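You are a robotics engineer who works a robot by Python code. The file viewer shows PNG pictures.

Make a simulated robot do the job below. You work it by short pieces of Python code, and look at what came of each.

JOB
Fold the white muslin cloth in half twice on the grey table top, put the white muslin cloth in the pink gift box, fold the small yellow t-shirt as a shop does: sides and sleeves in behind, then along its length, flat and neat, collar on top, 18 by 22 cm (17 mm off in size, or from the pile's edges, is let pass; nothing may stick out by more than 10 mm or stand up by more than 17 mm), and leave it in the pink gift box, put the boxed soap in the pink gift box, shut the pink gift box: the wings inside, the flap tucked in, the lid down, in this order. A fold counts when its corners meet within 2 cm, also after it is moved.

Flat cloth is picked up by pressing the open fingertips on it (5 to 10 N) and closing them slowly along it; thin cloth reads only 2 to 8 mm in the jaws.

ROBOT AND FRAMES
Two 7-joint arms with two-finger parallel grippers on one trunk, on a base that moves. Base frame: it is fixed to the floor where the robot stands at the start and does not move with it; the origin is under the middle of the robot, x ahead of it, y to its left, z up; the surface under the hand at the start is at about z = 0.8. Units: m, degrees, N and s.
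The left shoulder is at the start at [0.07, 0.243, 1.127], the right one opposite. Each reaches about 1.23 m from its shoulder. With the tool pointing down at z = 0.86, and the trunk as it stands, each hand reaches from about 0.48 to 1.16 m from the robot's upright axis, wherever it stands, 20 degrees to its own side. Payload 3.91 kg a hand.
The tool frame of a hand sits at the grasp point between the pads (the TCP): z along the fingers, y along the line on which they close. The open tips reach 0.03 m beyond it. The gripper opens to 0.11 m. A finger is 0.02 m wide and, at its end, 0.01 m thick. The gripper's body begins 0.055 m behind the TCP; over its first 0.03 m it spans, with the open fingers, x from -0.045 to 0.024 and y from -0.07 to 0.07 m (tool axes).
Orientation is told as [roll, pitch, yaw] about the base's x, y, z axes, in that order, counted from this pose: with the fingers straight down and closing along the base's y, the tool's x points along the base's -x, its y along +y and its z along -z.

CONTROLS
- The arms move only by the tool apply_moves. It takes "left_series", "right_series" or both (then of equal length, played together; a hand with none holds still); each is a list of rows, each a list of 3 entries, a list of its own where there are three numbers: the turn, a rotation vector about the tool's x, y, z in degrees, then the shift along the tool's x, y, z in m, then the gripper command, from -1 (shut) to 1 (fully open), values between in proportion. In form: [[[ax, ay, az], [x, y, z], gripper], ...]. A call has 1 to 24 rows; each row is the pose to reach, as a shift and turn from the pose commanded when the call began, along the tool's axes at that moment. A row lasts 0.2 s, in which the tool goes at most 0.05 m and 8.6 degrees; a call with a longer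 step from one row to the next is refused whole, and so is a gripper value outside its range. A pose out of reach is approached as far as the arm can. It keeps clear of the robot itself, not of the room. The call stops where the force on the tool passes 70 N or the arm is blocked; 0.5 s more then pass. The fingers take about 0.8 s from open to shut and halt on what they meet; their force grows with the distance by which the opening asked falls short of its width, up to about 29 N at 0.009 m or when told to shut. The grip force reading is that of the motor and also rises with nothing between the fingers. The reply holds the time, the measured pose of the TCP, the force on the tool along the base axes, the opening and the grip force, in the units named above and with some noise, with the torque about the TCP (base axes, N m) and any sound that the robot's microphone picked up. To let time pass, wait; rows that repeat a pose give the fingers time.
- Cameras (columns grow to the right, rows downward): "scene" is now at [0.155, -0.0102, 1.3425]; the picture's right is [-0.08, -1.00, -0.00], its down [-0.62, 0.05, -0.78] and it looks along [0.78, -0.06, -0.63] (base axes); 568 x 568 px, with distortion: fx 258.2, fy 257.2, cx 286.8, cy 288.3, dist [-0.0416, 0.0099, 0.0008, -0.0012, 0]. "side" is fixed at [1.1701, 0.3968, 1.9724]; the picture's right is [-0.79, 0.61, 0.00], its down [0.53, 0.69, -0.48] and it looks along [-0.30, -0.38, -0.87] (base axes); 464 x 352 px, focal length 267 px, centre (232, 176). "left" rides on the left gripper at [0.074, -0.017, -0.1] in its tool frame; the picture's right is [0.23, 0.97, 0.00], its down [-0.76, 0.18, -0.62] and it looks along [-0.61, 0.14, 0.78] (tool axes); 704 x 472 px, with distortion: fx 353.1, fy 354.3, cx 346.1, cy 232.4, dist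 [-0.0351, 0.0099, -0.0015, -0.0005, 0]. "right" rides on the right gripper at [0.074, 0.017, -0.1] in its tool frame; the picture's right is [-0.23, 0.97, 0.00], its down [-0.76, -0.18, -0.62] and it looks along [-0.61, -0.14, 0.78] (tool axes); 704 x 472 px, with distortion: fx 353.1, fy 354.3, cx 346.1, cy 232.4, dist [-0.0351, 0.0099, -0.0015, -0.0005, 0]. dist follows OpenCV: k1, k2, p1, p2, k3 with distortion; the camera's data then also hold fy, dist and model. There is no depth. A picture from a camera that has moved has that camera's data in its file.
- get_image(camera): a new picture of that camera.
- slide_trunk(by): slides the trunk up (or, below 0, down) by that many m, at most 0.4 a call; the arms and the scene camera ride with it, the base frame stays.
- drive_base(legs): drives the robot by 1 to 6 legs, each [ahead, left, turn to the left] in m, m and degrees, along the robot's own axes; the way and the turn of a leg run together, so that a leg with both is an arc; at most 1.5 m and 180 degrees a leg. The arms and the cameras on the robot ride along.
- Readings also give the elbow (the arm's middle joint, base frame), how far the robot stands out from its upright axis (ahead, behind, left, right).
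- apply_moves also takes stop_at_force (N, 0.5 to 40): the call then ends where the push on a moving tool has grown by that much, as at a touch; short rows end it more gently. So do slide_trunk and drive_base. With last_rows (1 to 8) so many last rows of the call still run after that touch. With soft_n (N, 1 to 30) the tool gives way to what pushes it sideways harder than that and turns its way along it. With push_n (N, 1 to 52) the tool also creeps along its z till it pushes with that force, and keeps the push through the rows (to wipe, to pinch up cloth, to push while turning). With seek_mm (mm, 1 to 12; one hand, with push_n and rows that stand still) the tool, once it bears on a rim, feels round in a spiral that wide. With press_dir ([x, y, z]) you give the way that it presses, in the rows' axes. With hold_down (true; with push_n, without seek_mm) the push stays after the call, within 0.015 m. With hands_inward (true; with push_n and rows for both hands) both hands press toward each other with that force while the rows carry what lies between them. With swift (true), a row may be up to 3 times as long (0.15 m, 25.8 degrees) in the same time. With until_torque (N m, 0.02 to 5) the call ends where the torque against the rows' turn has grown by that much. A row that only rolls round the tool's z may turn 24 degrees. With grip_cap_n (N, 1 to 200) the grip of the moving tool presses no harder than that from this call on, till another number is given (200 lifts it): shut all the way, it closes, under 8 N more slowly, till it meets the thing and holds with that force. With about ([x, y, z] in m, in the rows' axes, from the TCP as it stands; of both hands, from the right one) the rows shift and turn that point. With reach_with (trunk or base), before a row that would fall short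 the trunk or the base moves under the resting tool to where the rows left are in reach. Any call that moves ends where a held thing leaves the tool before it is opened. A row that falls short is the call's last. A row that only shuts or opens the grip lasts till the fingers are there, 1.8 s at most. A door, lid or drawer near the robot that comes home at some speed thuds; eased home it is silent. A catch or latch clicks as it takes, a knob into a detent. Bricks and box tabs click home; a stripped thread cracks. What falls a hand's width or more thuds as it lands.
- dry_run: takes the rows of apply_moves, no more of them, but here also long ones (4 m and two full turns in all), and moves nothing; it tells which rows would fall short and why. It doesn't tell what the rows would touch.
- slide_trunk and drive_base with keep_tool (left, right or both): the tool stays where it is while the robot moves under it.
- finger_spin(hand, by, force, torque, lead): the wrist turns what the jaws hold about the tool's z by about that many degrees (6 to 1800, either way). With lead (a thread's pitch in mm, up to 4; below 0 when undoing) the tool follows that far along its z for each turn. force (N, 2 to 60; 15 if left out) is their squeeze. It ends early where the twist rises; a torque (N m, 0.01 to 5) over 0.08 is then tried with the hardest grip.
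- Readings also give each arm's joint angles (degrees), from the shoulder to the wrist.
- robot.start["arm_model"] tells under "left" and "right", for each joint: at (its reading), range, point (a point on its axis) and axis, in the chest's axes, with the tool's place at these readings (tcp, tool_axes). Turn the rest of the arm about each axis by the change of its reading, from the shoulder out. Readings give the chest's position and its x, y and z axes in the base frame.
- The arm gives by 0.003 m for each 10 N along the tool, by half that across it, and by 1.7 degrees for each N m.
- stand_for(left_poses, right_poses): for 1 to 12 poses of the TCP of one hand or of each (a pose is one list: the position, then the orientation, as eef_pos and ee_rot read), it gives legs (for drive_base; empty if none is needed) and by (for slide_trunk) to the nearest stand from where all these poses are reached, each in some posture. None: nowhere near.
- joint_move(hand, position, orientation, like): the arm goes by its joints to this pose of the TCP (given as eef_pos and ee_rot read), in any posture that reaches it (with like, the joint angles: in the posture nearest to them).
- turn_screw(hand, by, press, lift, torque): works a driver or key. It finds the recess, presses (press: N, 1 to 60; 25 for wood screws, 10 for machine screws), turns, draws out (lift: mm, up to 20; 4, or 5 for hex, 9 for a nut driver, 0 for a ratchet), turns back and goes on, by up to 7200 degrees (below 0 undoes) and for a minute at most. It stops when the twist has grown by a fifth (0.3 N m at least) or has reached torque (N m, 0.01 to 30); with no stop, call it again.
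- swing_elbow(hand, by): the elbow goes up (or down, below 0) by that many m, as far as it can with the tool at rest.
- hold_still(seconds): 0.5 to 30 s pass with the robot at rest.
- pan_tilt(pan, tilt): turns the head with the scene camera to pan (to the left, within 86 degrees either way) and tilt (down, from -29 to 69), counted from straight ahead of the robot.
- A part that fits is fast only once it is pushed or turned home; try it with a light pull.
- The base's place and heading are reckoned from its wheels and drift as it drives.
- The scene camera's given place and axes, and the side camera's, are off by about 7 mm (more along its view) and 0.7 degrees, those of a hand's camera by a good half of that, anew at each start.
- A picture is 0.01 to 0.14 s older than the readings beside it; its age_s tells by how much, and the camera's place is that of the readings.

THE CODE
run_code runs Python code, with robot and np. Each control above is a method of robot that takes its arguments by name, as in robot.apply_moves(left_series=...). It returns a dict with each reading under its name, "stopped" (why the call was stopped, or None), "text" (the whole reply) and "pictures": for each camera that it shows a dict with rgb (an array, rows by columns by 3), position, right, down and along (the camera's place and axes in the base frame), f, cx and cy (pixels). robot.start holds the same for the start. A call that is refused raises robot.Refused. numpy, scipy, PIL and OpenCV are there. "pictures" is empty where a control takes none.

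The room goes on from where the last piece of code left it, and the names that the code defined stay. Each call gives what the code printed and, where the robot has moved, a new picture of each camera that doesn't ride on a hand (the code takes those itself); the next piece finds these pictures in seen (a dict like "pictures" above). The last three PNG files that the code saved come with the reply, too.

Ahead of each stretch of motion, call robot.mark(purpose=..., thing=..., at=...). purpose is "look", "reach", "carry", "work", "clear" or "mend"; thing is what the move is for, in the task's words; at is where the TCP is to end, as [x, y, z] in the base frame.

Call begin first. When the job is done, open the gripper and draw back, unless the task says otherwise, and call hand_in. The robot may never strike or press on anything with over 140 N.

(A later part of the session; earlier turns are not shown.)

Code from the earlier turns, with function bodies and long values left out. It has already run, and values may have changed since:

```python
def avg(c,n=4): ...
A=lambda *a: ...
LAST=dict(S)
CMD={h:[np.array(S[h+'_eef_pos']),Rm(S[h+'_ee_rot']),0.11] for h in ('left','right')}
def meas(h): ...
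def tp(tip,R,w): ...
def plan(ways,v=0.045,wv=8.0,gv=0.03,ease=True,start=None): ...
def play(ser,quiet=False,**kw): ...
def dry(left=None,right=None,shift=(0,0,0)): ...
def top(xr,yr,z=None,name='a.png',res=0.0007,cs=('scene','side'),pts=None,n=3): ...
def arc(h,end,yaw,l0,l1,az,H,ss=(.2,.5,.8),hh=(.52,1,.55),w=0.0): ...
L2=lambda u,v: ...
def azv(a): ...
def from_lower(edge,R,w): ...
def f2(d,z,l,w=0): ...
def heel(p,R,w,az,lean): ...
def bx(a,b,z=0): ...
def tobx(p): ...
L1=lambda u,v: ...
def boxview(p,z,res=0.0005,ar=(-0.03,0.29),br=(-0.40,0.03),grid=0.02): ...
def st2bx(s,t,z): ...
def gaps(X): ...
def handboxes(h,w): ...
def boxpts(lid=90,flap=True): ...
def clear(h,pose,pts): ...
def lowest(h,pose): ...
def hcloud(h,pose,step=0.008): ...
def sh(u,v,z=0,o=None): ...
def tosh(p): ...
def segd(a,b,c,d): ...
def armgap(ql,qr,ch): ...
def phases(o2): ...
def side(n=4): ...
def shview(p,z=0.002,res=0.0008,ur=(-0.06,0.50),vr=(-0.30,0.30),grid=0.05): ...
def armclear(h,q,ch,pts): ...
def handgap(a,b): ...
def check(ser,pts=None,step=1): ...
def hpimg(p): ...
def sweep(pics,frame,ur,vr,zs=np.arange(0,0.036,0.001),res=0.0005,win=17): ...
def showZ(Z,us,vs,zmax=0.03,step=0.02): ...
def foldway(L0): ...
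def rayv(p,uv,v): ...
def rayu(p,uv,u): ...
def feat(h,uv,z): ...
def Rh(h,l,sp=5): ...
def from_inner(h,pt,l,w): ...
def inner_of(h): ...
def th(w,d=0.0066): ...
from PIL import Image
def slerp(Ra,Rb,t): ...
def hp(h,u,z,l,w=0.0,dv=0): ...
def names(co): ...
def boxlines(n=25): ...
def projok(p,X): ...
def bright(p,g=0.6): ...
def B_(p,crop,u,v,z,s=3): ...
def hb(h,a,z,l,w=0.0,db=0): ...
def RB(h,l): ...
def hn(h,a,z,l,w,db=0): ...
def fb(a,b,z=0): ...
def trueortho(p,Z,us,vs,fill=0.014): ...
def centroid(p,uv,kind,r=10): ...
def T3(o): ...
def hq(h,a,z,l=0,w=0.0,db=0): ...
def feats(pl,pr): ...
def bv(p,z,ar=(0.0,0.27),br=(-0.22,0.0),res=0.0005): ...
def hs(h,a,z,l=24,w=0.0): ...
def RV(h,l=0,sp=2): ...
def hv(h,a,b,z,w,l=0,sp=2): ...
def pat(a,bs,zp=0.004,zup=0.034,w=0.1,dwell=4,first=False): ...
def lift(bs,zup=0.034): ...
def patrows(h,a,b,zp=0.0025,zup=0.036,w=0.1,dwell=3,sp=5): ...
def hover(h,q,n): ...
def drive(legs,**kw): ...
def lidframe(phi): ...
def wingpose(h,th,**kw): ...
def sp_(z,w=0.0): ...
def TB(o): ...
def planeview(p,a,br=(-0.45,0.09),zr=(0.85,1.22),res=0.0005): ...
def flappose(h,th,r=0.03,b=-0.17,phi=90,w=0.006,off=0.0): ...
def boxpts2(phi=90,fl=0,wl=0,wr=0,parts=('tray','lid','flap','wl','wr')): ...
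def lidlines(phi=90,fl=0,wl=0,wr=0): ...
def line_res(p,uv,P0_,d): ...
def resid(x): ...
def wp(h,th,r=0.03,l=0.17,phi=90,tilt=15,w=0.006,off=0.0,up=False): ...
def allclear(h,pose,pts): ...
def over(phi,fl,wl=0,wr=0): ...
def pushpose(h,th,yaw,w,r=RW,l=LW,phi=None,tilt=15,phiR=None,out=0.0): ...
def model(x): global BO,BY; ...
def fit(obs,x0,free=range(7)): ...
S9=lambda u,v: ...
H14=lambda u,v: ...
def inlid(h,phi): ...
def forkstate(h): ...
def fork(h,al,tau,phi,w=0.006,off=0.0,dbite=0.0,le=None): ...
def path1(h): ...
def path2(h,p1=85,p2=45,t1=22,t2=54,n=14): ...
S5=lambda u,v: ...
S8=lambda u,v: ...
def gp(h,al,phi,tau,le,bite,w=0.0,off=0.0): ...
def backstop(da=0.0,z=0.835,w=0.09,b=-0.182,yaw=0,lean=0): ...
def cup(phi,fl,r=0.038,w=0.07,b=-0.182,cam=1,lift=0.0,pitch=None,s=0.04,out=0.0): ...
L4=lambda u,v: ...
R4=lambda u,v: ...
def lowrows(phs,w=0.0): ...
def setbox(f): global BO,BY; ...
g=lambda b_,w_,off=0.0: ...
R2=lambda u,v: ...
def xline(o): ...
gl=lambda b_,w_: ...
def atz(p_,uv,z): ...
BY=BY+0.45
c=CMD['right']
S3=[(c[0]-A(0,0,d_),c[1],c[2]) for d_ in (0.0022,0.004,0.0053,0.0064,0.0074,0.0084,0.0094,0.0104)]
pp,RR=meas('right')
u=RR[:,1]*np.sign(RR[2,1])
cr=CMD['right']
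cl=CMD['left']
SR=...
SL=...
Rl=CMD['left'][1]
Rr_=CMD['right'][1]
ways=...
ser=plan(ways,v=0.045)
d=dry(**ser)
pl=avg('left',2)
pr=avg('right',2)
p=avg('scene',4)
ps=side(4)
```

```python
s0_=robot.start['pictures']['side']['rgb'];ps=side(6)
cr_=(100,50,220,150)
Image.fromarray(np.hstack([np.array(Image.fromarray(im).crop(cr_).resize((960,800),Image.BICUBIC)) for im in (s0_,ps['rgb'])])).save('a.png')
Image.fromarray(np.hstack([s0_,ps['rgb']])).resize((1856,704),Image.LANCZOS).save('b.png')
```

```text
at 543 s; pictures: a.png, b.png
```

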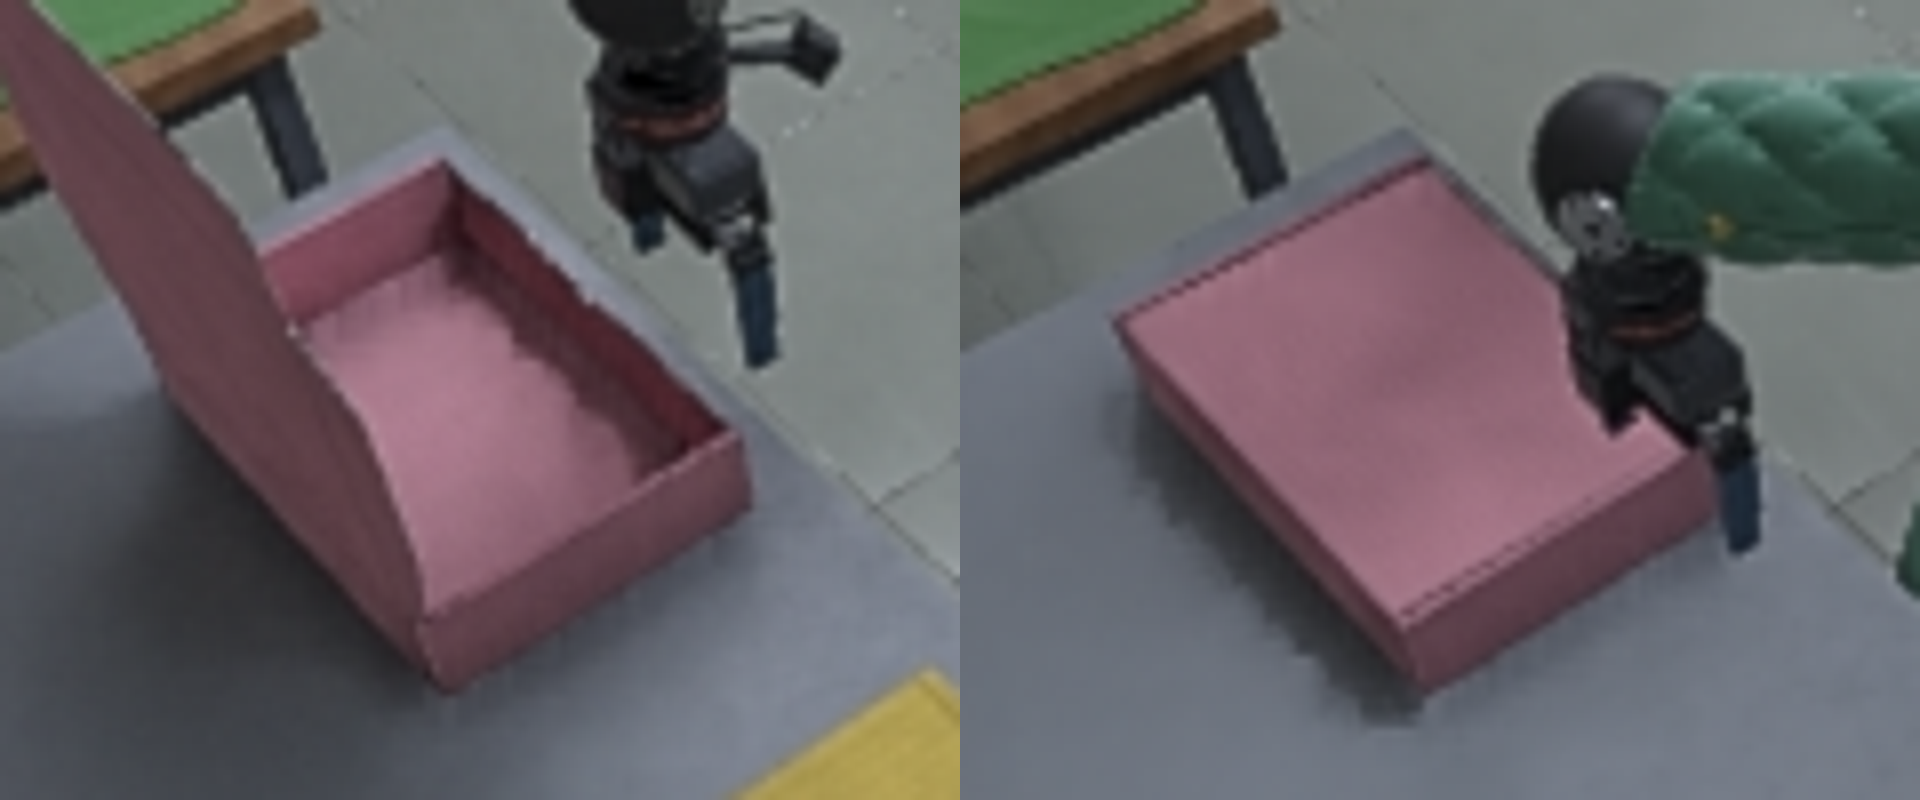

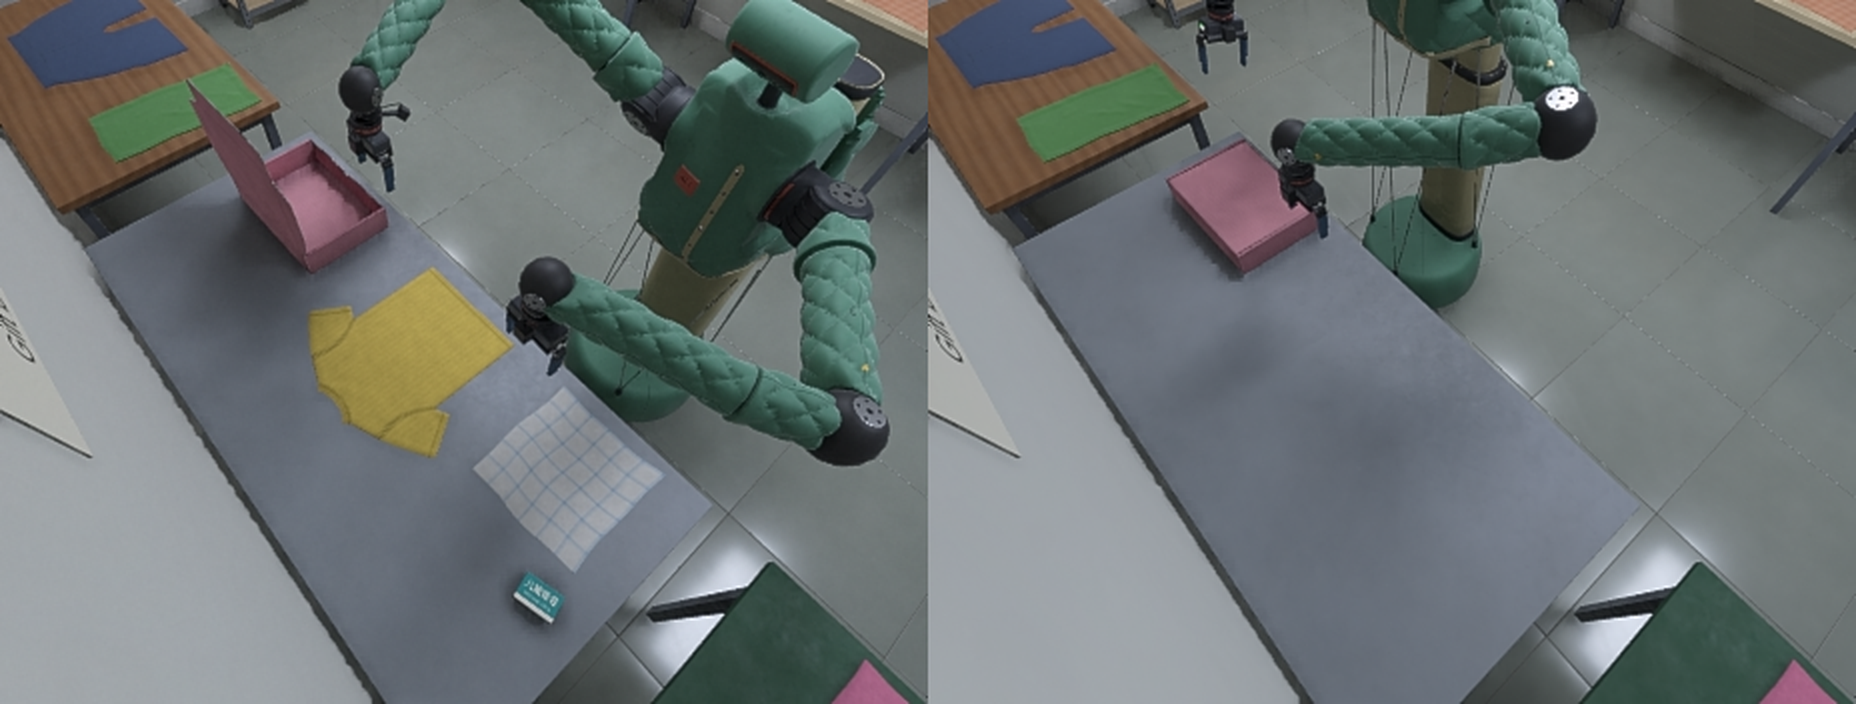

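Request:
hand_in()

```text
Handed in.
```

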